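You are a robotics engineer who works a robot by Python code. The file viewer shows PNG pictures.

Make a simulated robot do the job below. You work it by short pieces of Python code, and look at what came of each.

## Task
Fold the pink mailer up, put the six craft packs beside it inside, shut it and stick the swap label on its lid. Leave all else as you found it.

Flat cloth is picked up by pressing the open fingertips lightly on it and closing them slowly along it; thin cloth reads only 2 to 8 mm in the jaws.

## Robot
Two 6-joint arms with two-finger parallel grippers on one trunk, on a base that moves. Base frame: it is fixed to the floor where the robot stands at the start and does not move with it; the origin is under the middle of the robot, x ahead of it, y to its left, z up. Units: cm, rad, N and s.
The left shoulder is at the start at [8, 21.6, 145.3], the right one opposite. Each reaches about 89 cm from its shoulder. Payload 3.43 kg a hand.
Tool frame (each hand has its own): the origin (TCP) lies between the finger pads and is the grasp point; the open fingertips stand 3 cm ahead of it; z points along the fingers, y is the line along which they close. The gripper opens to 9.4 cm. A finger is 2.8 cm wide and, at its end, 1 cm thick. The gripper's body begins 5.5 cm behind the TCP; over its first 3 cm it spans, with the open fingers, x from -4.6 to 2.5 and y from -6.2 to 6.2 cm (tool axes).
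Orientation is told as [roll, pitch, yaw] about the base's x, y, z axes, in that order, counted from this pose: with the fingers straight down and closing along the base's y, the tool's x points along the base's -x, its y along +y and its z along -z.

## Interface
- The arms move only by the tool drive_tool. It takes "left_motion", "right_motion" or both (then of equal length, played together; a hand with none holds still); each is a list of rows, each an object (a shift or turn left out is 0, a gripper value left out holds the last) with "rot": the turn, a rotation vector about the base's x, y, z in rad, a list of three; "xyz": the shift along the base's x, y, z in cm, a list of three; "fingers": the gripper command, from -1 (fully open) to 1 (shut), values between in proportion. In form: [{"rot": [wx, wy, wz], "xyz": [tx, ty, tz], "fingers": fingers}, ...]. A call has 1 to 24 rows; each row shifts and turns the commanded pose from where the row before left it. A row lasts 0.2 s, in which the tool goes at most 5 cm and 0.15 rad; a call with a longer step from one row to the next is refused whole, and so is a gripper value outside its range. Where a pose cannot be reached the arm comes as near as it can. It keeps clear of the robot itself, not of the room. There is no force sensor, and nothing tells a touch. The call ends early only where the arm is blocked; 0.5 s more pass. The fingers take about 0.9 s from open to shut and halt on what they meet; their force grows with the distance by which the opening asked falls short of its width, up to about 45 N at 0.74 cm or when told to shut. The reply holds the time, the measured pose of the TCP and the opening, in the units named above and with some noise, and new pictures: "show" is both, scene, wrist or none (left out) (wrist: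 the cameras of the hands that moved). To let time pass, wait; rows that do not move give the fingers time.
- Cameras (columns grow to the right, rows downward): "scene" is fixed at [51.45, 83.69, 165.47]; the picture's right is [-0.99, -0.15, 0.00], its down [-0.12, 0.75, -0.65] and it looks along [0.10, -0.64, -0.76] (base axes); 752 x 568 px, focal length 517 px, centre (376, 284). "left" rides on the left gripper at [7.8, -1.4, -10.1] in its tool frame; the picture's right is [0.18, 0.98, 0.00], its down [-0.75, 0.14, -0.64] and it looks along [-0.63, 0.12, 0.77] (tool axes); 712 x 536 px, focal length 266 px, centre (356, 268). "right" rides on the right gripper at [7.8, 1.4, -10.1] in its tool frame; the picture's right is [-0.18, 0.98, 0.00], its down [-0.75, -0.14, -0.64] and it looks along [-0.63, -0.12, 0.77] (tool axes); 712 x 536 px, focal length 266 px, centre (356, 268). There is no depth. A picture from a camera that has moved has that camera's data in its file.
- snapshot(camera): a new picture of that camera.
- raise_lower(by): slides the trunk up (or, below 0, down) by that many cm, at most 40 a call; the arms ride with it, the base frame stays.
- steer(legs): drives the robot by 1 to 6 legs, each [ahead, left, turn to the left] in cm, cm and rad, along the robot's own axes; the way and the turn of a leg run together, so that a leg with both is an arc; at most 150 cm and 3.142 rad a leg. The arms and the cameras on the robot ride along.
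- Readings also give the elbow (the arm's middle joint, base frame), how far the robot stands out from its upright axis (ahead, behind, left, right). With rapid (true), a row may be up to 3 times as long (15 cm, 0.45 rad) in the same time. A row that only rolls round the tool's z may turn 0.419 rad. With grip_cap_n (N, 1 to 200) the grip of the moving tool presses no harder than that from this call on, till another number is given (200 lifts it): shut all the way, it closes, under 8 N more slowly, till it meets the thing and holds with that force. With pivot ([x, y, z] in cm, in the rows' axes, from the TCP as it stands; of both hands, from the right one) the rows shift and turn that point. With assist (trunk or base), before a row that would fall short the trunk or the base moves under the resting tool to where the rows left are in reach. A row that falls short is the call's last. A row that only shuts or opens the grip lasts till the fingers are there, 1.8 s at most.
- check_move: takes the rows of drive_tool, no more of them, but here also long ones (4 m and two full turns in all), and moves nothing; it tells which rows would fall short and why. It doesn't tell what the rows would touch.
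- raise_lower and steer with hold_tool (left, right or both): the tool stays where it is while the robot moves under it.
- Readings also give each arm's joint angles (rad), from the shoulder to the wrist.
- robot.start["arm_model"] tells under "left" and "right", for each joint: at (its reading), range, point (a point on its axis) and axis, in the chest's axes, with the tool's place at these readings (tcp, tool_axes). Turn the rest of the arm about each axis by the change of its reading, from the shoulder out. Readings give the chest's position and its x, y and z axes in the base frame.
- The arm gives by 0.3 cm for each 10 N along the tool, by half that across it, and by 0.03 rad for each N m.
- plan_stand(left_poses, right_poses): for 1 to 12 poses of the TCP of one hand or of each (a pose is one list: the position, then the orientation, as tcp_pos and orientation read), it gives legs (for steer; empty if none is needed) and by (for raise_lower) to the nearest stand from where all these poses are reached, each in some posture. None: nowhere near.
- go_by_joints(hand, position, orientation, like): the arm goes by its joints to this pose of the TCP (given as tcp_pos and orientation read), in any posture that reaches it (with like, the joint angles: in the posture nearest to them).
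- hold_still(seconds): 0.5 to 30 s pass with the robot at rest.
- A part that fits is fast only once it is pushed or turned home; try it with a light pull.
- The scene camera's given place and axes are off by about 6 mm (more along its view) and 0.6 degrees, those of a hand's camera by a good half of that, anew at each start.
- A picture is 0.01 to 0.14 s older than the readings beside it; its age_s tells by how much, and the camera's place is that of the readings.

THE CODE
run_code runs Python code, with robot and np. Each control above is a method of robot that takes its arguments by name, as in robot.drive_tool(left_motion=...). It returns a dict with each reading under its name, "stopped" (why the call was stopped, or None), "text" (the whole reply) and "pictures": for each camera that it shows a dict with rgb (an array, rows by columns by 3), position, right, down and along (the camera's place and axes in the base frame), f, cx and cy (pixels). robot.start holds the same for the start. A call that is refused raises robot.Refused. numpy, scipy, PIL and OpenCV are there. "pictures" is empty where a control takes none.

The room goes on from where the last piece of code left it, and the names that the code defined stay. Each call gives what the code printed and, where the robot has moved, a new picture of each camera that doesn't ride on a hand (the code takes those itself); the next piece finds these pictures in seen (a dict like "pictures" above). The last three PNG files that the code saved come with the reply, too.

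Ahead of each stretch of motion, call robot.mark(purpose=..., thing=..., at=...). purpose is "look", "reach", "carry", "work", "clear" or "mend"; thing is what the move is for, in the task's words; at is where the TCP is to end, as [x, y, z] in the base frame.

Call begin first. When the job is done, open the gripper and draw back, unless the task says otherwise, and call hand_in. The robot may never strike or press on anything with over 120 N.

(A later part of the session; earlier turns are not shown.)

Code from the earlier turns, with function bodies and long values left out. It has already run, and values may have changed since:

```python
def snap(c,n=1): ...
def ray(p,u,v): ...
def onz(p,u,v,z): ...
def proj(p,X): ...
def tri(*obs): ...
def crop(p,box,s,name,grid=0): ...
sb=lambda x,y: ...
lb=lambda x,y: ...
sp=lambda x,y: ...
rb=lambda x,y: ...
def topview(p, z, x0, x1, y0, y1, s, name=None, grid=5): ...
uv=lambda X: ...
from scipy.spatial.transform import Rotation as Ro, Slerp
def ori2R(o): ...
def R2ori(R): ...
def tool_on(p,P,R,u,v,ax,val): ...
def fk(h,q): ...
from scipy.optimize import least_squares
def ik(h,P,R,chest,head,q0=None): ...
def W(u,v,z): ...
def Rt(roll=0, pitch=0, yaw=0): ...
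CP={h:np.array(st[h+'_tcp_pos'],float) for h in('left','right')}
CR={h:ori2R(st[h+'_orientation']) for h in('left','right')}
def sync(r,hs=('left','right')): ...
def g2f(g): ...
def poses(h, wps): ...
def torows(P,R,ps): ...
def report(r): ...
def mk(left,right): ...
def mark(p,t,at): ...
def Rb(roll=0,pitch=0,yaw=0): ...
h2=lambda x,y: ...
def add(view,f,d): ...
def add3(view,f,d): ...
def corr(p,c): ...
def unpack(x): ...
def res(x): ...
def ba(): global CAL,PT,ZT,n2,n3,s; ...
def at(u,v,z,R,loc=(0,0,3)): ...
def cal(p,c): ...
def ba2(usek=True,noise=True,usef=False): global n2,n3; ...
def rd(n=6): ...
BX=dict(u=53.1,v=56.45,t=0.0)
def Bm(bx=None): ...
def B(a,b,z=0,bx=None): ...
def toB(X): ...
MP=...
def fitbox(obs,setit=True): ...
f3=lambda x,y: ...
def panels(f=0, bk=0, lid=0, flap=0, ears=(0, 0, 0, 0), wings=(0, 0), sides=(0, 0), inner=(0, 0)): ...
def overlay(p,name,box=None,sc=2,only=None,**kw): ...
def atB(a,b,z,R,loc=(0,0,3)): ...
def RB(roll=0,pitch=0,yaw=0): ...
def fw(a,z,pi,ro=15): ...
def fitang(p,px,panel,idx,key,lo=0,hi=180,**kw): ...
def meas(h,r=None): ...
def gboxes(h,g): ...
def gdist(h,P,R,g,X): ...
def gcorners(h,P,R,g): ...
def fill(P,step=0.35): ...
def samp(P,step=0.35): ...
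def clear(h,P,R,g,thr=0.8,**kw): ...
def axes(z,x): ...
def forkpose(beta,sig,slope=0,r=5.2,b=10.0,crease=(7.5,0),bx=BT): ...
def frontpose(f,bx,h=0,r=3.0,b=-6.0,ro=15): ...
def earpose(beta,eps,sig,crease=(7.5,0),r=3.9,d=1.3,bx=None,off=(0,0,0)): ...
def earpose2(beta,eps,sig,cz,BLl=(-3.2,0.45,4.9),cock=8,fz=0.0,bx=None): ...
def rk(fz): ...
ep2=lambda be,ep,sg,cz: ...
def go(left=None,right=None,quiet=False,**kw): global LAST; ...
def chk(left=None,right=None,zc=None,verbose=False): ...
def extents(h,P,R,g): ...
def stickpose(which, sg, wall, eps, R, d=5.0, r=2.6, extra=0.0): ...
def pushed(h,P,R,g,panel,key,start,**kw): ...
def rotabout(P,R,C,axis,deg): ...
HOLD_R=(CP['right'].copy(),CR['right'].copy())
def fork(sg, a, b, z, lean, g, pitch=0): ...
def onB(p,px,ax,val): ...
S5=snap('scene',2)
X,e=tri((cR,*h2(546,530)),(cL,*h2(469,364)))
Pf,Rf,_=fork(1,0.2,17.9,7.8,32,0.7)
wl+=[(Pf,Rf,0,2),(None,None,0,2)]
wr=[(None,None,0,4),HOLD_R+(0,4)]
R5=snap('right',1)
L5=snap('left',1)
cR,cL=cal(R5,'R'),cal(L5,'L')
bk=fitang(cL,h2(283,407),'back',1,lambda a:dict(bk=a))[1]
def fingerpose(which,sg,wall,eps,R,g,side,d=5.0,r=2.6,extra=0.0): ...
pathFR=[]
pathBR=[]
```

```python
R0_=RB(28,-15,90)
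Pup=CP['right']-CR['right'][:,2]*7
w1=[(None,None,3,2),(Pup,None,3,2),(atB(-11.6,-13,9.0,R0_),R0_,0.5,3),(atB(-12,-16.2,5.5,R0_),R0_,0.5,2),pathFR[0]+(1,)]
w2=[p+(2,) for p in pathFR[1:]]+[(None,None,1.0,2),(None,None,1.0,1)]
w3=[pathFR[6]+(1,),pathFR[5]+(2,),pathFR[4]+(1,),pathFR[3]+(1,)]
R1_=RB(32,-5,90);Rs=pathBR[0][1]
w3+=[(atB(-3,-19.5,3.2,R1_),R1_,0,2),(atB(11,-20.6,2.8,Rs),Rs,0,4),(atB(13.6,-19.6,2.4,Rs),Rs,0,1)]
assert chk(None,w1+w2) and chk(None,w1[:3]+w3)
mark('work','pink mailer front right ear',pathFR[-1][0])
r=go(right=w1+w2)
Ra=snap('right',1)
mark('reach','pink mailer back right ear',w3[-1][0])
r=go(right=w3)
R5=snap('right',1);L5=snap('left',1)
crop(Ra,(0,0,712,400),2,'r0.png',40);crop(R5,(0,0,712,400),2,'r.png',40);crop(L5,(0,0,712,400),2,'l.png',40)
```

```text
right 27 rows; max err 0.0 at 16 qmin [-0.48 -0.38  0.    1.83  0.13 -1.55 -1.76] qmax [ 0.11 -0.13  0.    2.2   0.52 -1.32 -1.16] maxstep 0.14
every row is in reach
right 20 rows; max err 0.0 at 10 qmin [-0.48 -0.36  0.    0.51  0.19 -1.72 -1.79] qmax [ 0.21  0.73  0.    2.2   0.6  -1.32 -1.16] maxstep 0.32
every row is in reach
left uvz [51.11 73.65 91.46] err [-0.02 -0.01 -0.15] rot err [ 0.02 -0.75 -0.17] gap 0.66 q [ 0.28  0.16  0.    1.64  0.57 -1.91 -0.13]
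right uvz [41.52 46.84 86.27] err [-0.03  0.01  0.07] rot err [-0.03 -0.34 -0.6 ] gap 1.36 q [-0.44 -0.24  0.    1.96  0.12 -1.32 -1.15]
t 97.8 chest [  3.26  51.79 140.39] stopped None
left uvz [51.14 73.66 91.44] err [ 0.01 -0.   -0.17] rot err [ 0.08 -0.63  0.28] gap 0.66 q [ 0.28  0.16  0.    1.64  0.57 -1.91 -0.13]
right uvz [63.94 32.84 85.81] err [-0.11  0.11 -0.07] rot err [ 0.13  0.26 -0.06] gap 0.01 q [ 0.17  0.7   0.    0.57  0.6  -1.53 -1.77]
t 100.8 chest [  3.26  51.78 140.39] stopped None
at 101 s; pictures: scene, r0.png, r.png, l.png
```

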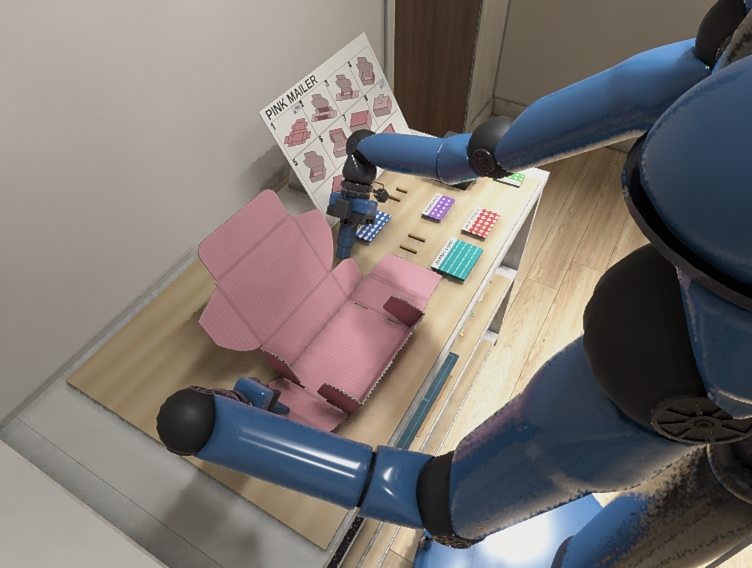

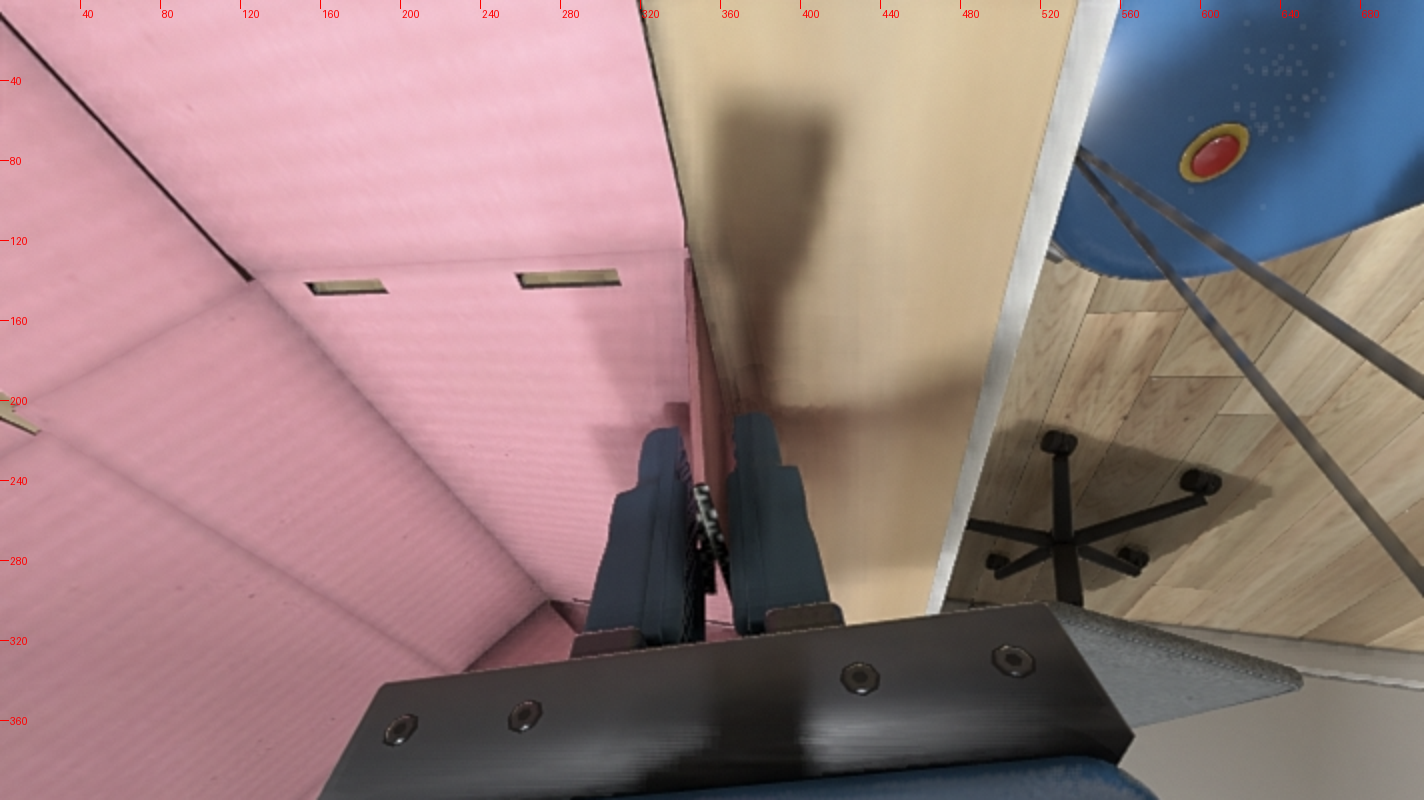

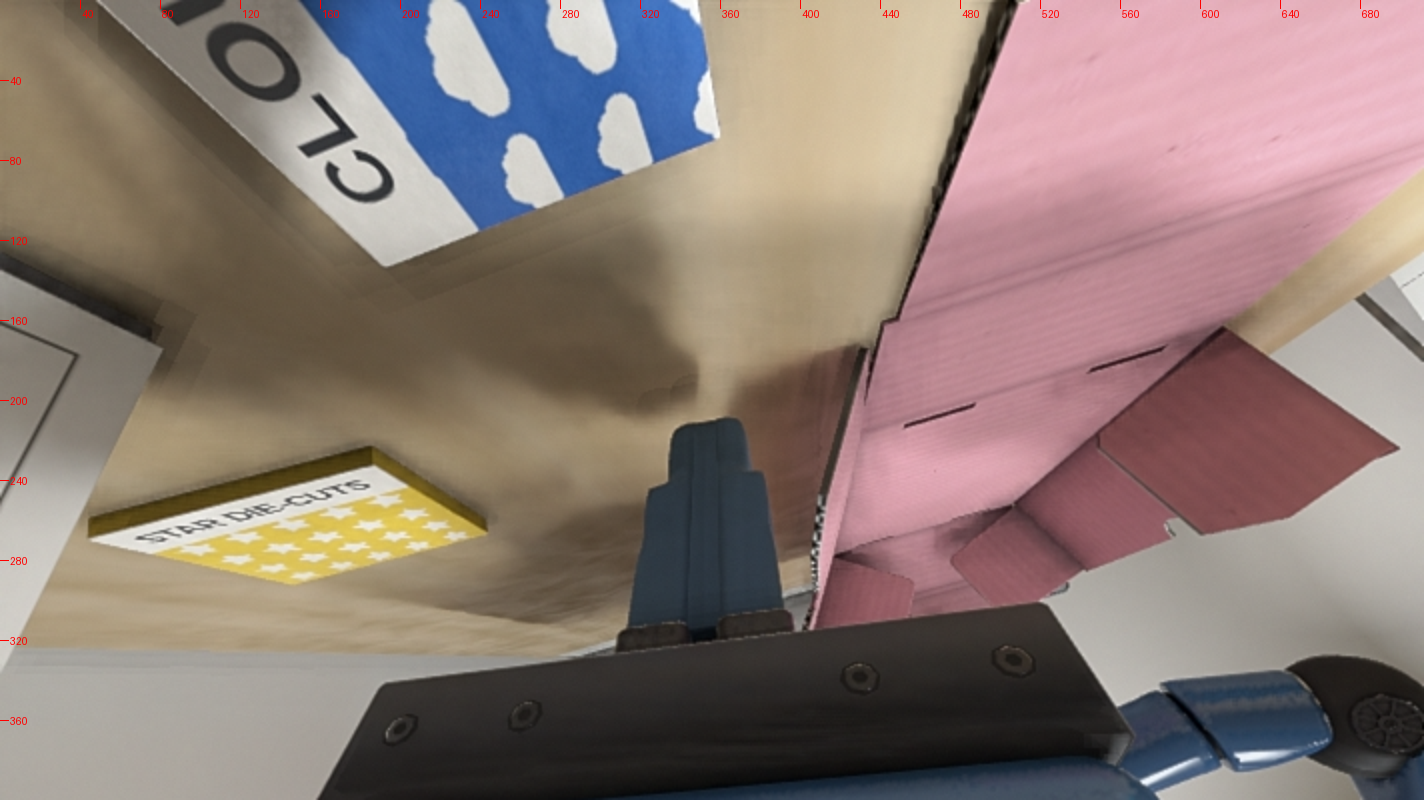

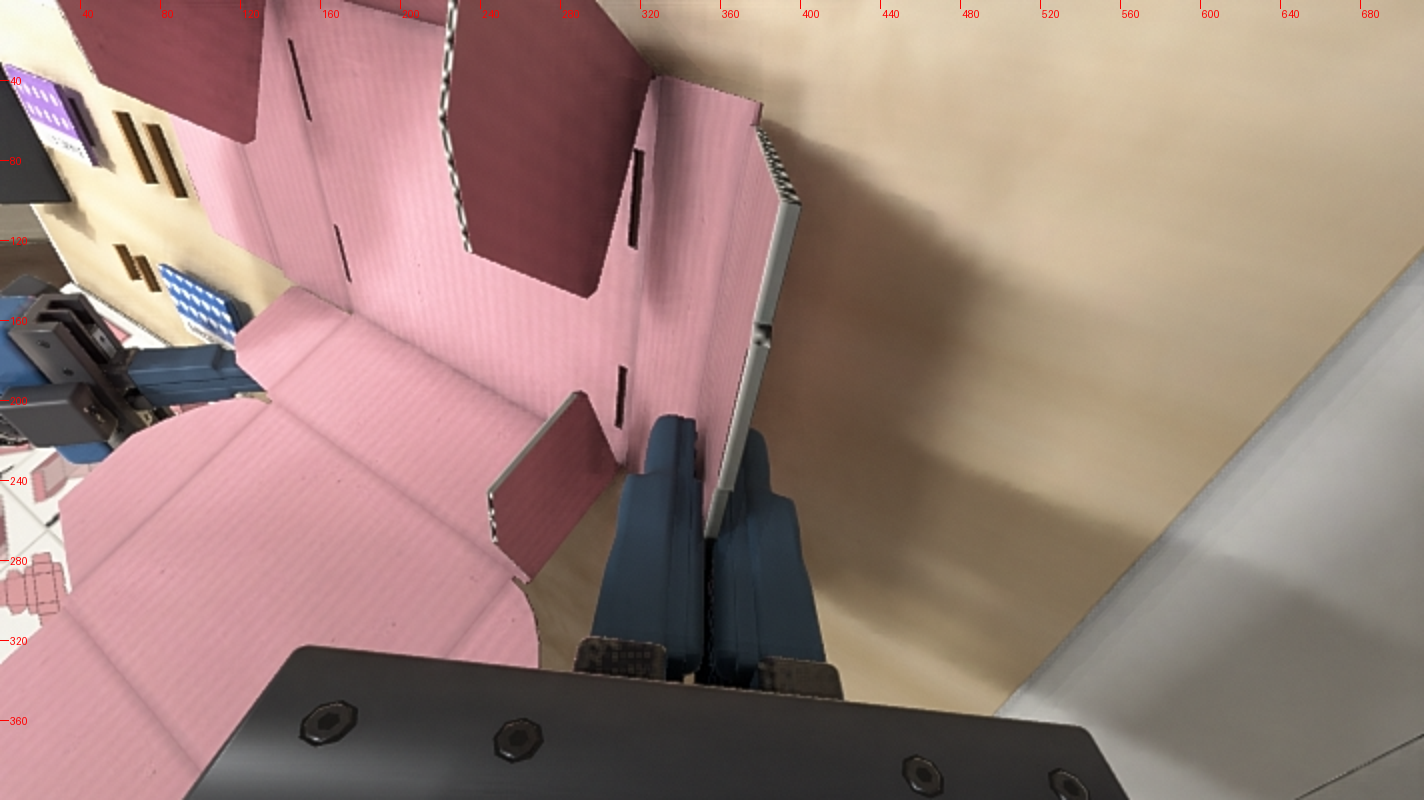

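```python
import inspect
S6=cal(snap('scene',4),'S');R6=cal(snap('right',3),'R');L6=cal(snap('left',3),'L')
crop(S6,(200,100,620,420),3,'s.png',20);crop(R6,(0,0,712,536),2,'r.png');crop(L6,(0,0,712,536),2,'l.png')
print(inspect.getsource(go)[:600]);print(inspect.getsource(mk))
print(MP)
```

```text
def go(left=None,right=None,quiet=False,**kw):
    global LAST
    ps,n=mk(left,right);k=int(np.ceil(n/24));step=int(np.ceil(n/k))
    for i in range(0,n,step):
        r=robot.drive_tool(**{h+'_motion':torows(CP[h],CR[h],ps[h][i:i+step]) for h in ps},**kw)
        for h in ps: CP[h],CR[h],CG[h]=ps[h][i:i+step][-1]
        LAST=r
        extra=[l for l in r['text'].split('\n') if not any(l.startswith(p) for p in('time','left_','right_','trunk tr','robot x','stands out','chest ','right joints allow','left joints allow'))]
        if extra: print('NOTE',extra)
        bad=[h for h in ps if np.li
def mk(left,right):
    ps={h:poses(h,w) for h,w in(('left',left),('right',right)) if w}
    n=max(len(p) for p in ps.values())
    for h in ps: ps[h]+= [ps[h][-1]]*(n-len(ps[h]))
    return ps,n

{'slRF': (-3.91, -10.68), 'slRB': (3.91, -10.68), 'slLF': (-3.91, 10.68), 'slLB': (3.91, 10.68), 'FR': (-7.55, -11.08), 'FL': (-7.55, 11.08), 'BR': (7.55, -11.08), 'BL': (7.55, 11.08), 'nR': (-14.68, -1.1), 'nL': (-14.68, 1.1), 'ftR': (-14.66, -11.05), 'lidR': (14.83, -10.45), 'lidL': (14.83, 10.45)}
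at 101 s; pictures: s.png, r.png, l.png
```

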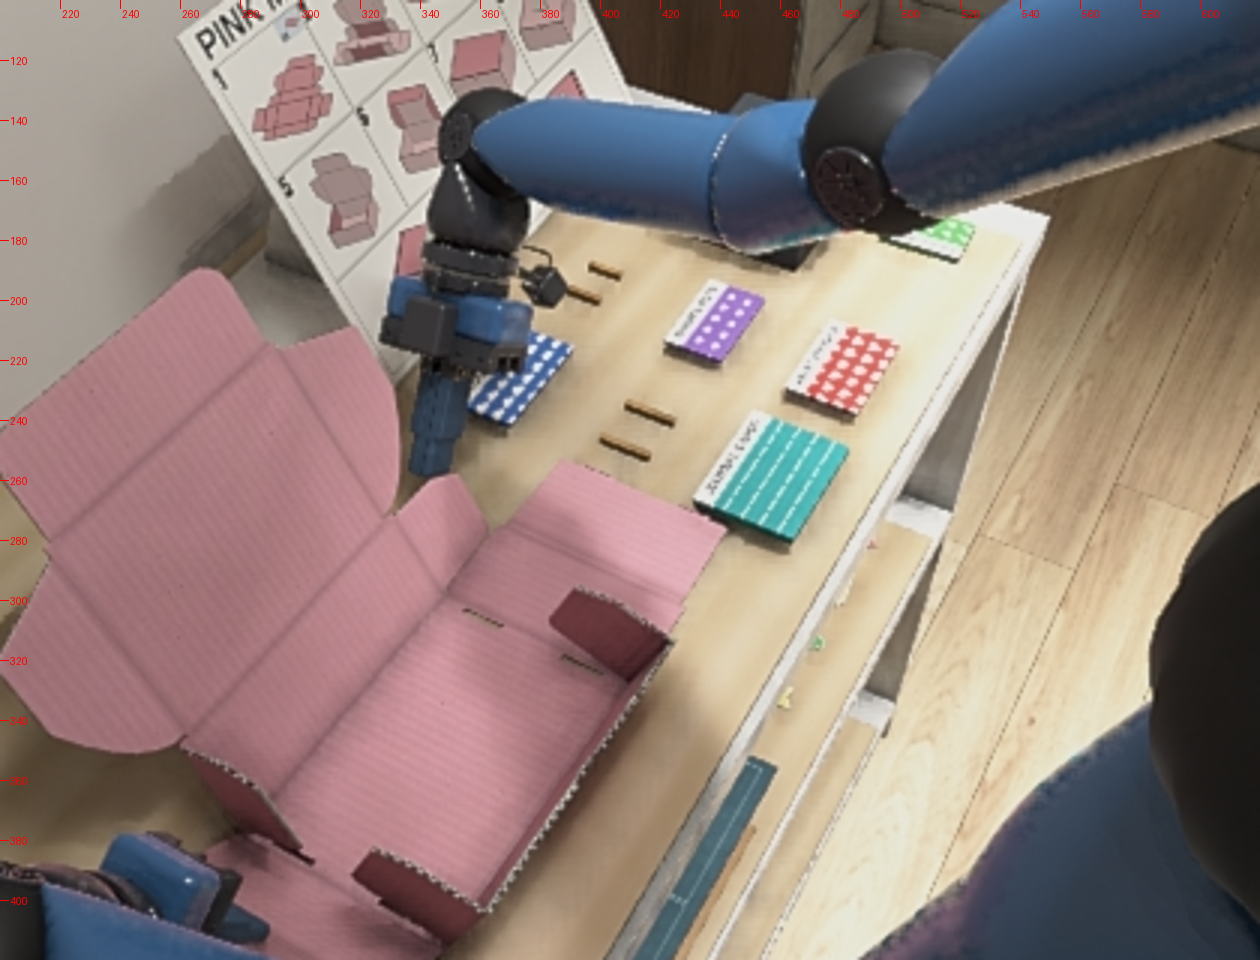

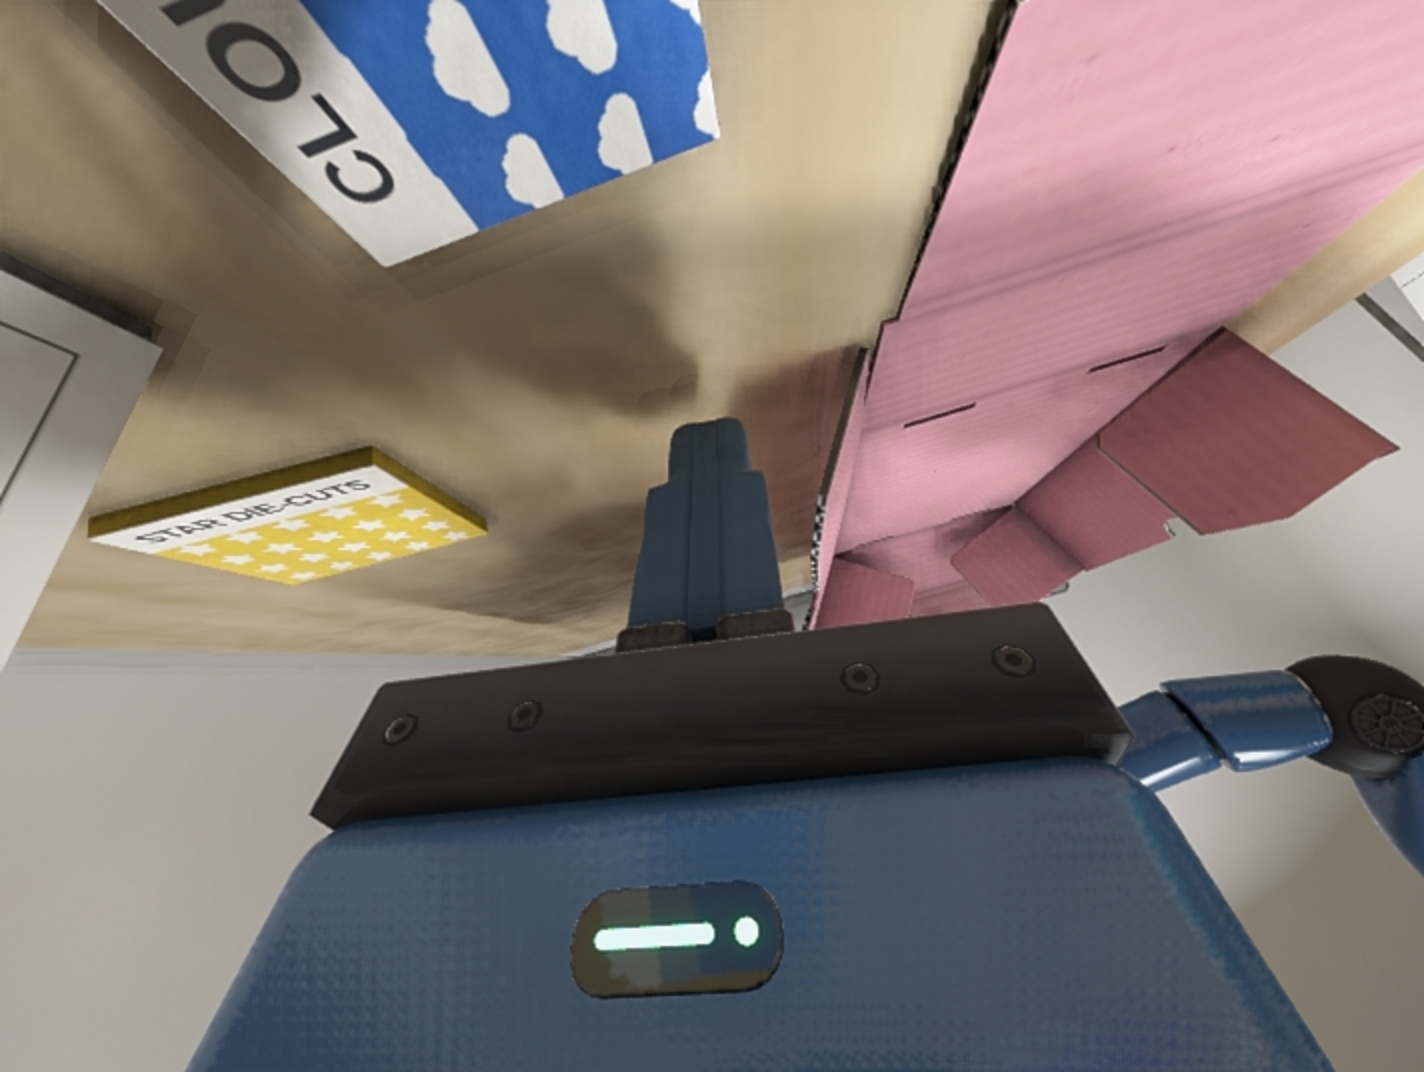

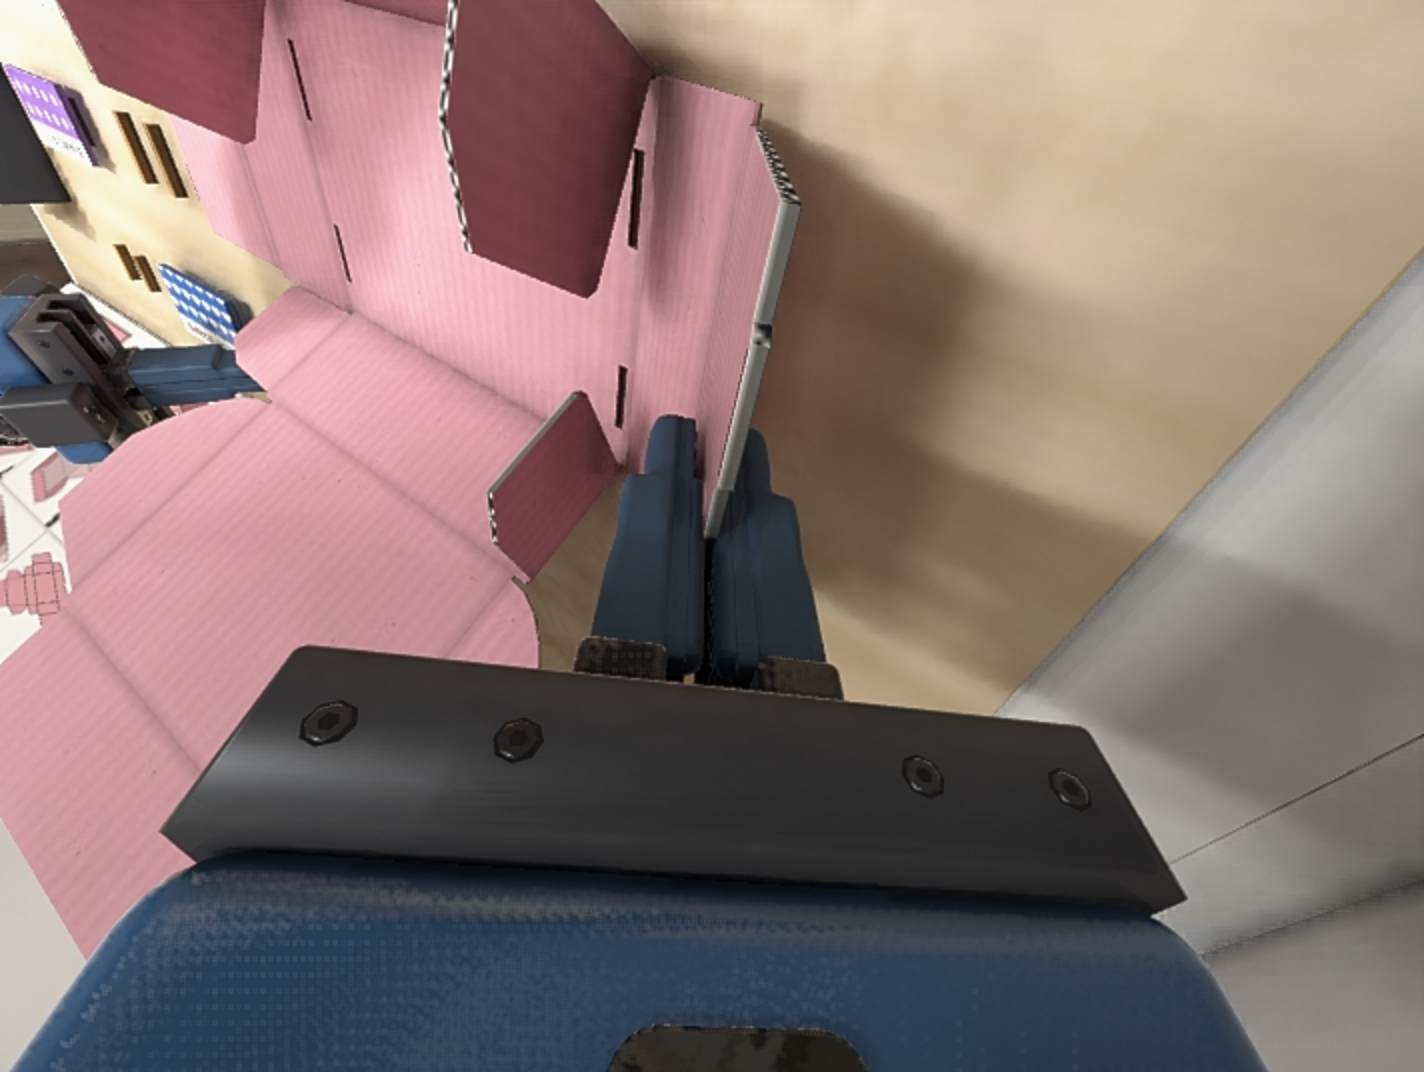

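```python
h2=lambda x,y:(x/2,y/2)
s3=lambda x,y:(200+x/3,100+y/3)
obs=[(L6,'slLF',h2(635,198)),(L6,'slLB',h2(621,397)),(L6,'slRF',h2(300,80)),(L6,'slRB',h2(343,253)),(L6,'BR',h2(351,313)),(L6,'FL',h2(657,76)),
(R6,'slRB',h2(939,415)),(R6,'slRF',h2(1127,359)),(S6,'slRB',s3(483,618)),(S6,'slRF',s3(582,665)),(S6,'BR',s3(446,594))]
def fit6(obs):
    o,Rb_=Bm()
    def f(x):
        Rr=Rb_@Ro.from_rotvec(np.radians(x[3:])).as_matrix();oo=o+Rb_@x[:3]
        out=[]
        for p,k,a in obs:
            q=MP[k] if isinstance(k,str) else k
            q=np.r_[q,0][:3]
            out.append(proj(p,oo+Rr@q)-np.array(a))
        return np.concatenate(out)
    t=least_squares(f,np.zeros(6),loss='soft_l1');print('d(a,b,z), rot(a,b,z)',t.x.round(2),'res',t.fun.round(1));return t.x
fit6(obs);fitbox(obs,False)
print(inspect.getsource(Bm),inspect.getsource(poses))
```

```text
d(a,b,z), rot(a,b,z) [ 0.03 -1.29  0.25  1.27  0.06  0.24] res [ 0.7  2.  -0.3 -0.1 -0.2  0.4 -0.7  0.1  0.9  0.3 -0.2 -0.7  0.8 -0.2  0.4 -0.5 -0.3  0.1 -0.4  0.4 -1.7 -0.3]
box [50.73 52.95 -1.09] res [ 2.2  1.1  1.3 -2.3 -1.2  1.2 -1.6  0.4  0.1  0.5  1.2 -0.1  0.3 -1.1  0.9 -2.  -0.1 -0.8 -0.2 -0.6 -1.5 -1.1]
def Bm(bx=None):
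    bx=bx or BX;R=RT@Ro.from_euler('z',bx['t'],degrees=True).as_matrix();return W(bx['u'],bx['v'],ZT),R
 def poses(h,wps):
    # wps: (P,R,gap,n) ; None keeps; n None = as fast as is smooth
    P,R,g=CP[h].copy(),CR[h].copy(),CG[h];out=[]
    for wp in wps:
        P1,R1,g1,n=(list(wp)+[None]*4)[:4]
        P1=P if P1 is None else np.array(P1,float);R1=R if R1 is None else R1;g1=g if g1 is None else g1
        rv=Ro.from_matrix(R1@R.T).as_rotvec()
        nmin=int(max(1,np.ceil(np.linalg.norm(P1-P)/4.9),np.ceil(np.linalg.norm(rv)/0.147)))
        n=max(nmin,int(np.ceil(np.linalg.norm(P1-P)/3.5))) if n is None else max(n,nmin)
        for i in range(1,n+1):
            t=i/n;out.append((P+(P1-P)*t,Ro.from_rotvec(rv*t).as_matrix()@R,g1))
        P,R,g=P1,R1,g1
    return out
at 101 s; pictures: none, as the robot has not moved
```

```python
BX.update(u=50.69,v=53.15,t=-1.3)
print('bk',fitang(L6,h2(271,401),'back',1,lambda a:dict(bk=a)), fitang(S6,s3(392,515),'back',1,lambda a:dict(bk=a)),fitang(S6,s3(183,744),'back',2,lambda a:dict(bk=a)))
print('f',fitang(S6,s3(674,640),'front',1,lambda a:dict(f=a)),fitang(S6,s3(488,912),'front',5,lambda a:dict(f=a)),fitang(R6,h2(1398,449),'front',1,lambda a:dict(f=a)))
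st=dict(f=72,bk=55,ears=(90,90,-4,85),sides=(0,45),inner=(0,13))
overlay(S6,'s.png',(200,100,620,420),3,**st);overlay(L6,'l.png',(0,0,712,400),2,**st);overlay(R6,'r.png',(0,0,712,400),2,**st)
print(toB(CP['right']+CR['right']@[0,0,3]))
bk=55
pathBR=[stickpose('B',-1,bk,eps,RB(ro,pi,90),d,r,ex)+(0,) for (eps,ro,pi,d,r,ex) in [(20,36,8,5,3.2,.2),(45,35,6,5,2.6,0),(70,33,2,5,2.1,0),(95,30,-2,5,1.7,0),(120,28,-5,5,1.6,0),(145,26,-7,5,1.6,0),(168,24,-8,5,1.6,0)]]
for P,R,g in pathBR: print(toB(P+R@[0,0,3]).round(2),extents('right',P,R,0))
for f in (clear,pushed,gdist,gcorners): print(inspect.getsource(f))
```

```text
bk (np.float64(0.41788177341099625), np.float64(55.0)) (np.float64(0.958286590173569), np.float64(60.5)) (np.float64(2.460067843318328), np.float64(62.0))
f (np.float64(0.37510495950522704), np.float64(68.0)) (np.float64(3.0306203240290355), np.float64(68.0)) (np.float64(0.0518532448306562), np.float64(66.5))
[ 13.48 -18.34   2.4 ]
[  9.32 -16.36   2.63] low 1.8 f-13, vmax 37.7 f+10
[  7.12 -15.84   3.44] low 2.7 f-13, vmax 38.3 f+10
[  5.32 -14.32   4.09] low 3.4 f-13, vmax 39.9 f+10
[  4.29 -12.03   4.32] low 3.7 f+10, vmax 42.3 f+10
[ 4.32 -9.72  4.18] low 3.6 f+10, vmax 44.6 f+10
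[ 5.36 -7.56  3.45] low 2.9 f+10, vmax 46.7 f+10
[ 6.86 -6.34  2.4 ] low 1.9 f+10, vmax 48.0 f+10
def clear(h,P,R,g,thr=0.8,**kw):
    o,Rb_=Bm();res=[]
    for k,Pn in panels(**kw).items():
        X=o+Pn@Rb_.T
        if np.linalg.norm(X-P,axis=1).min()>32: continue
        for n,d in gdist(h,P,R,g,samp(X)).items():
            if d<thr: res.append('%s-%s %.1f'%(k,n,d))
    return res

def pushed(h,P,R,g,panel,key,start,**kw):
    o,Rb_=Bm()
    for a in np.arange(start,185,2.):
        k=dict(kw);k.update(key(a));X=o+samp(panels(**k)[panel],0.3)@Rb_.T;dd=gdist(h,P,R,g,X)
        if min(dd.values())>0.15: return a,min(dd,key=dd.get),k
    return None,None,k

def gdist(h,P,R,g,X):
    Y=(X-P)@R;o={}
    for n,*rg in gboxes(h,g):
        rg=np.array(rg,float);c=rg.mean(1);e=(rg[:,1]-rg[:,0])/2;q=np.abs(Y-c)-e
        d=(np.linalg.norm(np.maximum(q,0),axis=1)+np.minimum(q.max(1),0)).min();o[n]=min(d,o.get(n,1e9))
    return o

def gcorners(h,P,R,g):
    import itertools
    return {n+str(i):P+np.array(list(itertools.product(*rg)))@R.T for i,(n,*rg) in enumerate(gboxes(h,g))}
at 101 s; pictures: s.png, l.png, r.png
```

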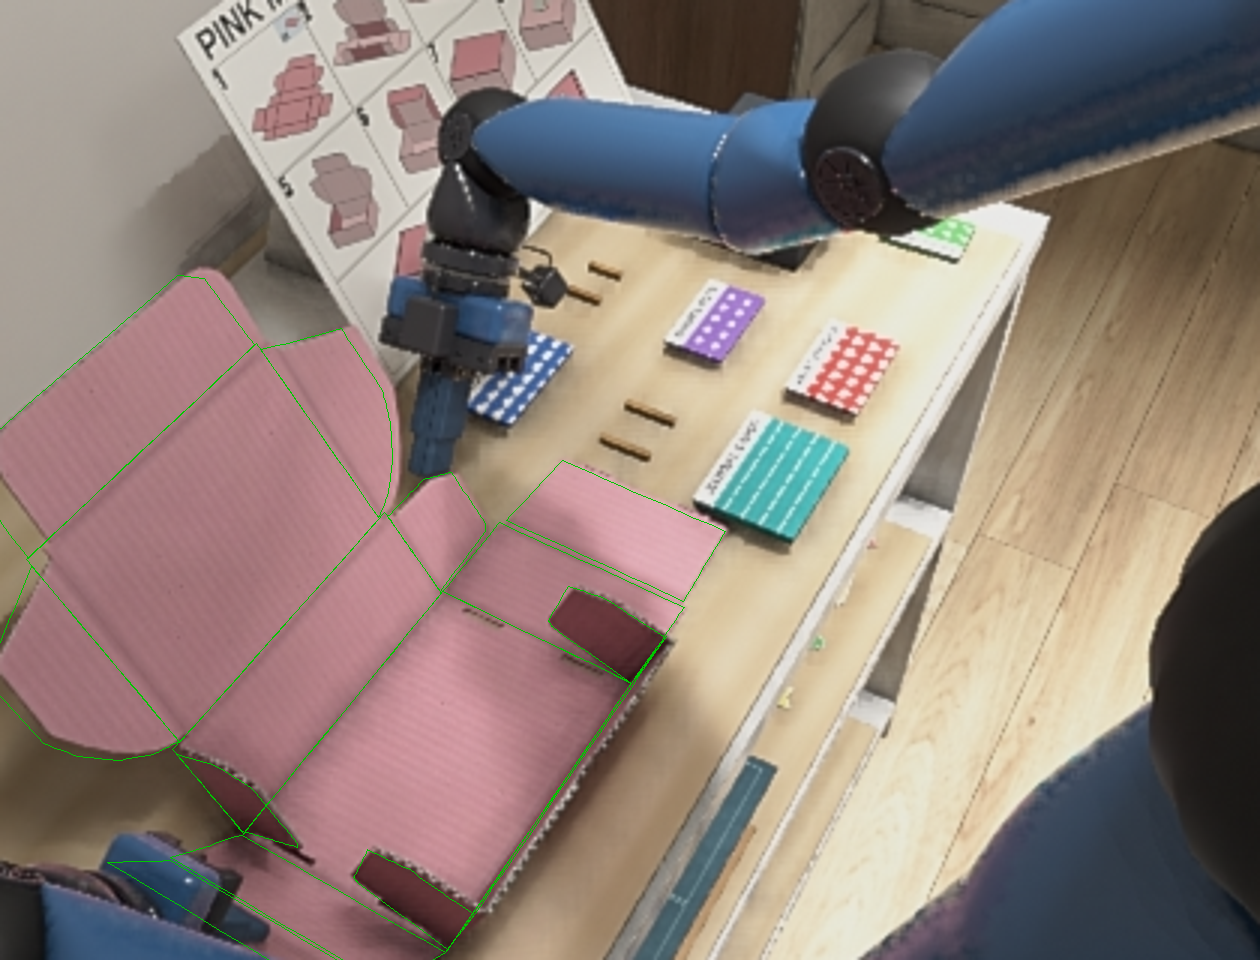

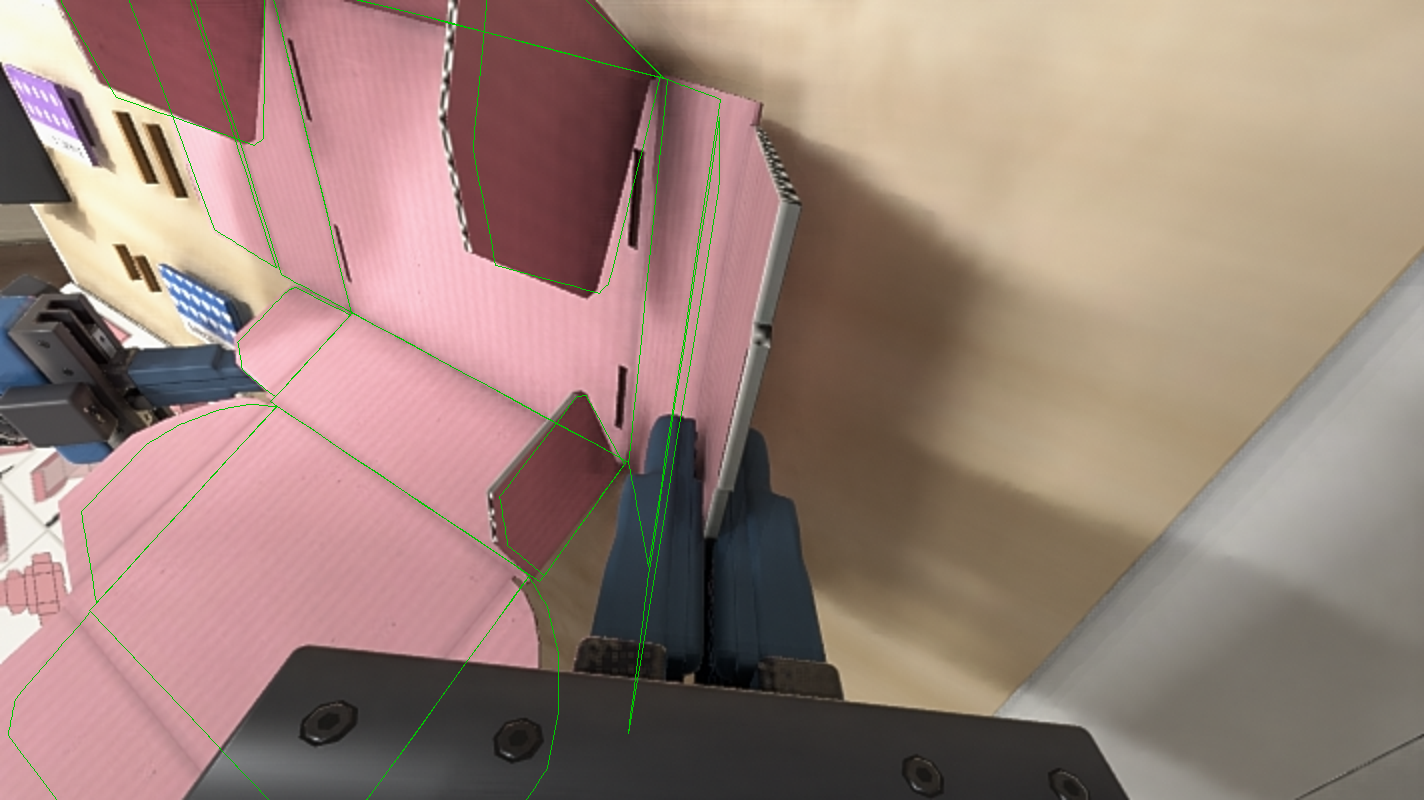

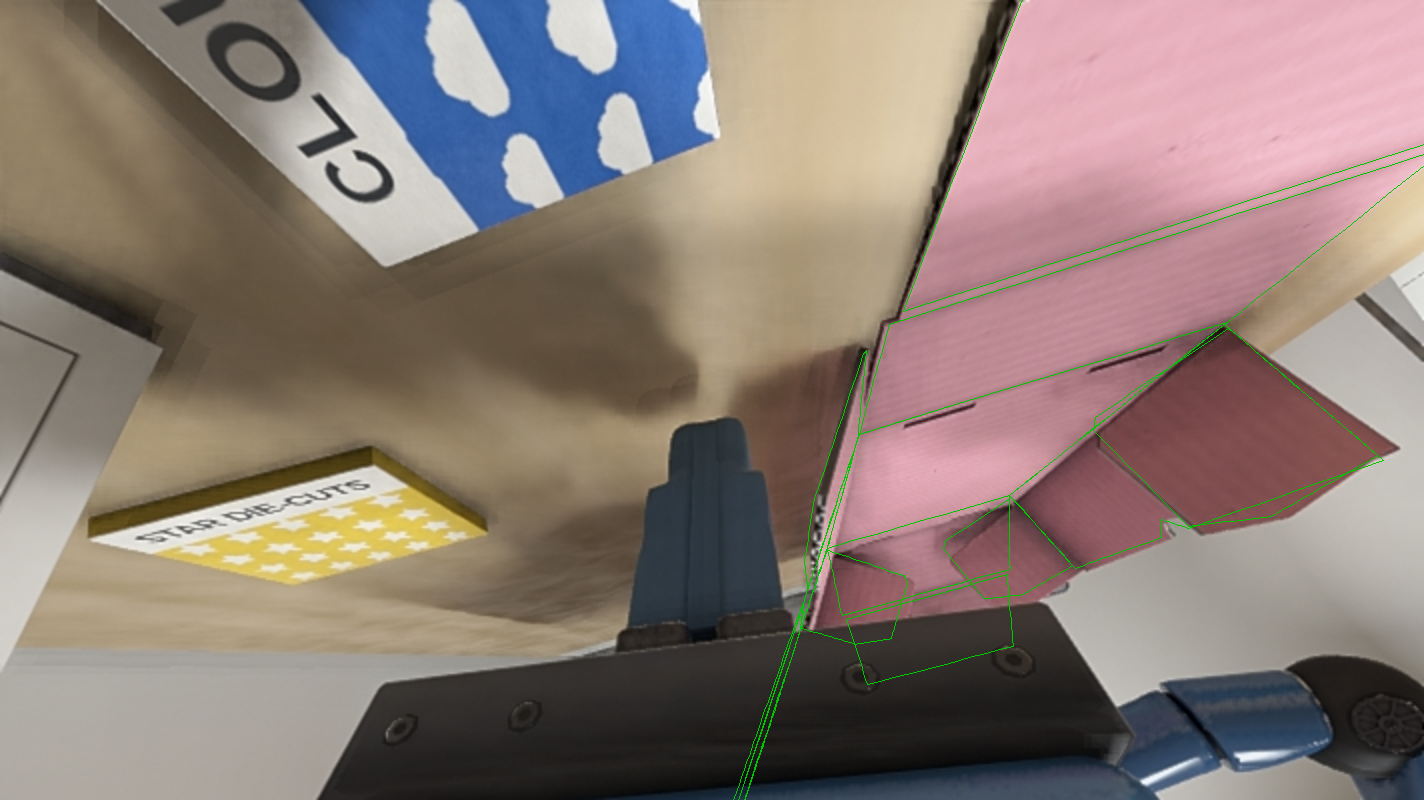

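```python
bk=56
pathBR=[stickpose('B',-1,bk,eps,RB(ro,pi,90),d,r,ex)+(0,) for (eps,ro,pi,d,r,ex) in [(20,36,8,5,3.2,.2),(45,35,6,5,2.6,0),(70,33,2,5,2.1,0),(95,30,-2,5,1.7,0),(120,28,-5,5,1.6,0),(145,26,-7,5,1.6,0),(168,24,-8,5,1.6,0)]]
R=RB(36,8,90)
w=[(atB(12.2,-16.4,2.3,R),R,0,1)]+[p+(2,) for p in pathBR]
ang=-4
for P,R,g in poses('right',w):
    a,who,k=pushed('right',P,R,0,'eBR',lambda a:dict(ears=(90,90,a,90)),ang,f=68,bk=bk,sides=(0,40))
    if a is not None: ang=a
    print(toB(P+R@[0,0,3]).round(1),a,who,[c for c in clear('right',P,R,0,0.7,**k) if not c.startswith('eBR')])
print(chk(right=w))
```

```text
[ 12.2 -16.4   2.3] -4.0 f+1 []
[ 10.7 -16.4   2.5] 16.0 f+1 []
[  9.3 -16.4   2.7] 28.0 f+1 []
[  8.2 -16.1   3.1] 38.0 f+1 []
[  7.1 -15.8   3.4] 48.0 f+1 []
[  6.2 -15.1   3.7] 60.0 f+1 []
[  5.3 -14.3   4.1] 70.0 f+1 []
[  4.7 -13.2   4.2] 84.0 f+1 []
[  4.2 -12.    4.3] 96.0 f-1 []
[  4.2 -10.9   4.2] 110.0 f-1 []
[ 4.2 -9.7  4.1] 120.0 f-1 []
[ 4.8 -8.7  3.8] 134.0 f-1 []
[ 5.3 -7.6  3.4] 146.0 f-1 []
[ 6.1 -7.   2.9] 156.0 f-1 []
[ 6.8 -6.3  2.4] 170.0 f-1 []
right 15 rows; max err 0.0 at 8 qmin [-0.16  0.16  0.    0.71  0.39 -1.7  -1.72] qmax [ 0.14  0.62  0.    1.54  0.61 -1.44 -1.43] maxstep 0.14
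every row is in reach
True
at 101 s; pictures: scene
```

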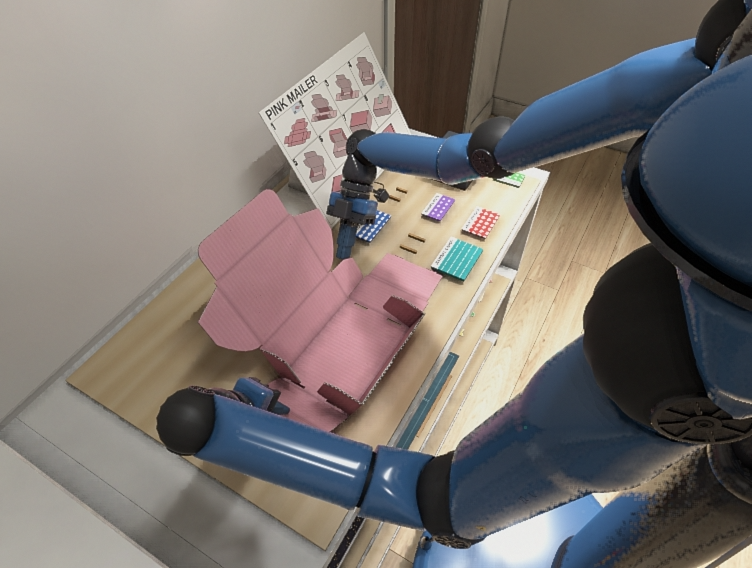

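```python
mark('work','back right ear of the pink mailer',w[-1][0])
go(right=w)
S7=cal(snap('scene',3),'S');R7=cal(snap('right',2),'R');L7=cal(snap('left',2),'L')
st=dict(f=68,bk=56,ears=(90,93,168,90),sides=(0,40),inner=(0,18))
overlay(S7,'s.png',(200,100,620,420),3,**st);overlay(L7,'l.png',(0,0,712,400),2,**st);overlay(R7,'r.png',(0,0,712,400),2,**st)
```

```text
left uvz [51.14 73.69 91.44] err [ 0.01  0.03 -0.17] rot err [ 0.02 -0.69  0.51] gap 0.66 q [ 0.28  0.16  0.    1.64  0.57 -1.9  -0.12]
right uvz [56.84 45.5  86.21] err [-0.12  0.06  0.03] rot err [-0.1   0.24  0.14] gap 0.01 q [-0.17  0.22  0.    1.43  0.39 -1.45 -1.42]
t 104.2 chest [  3.26  51.79 140.39] stopped None
at 104 s; pictures: scene, s.png, l.png, r.png
```

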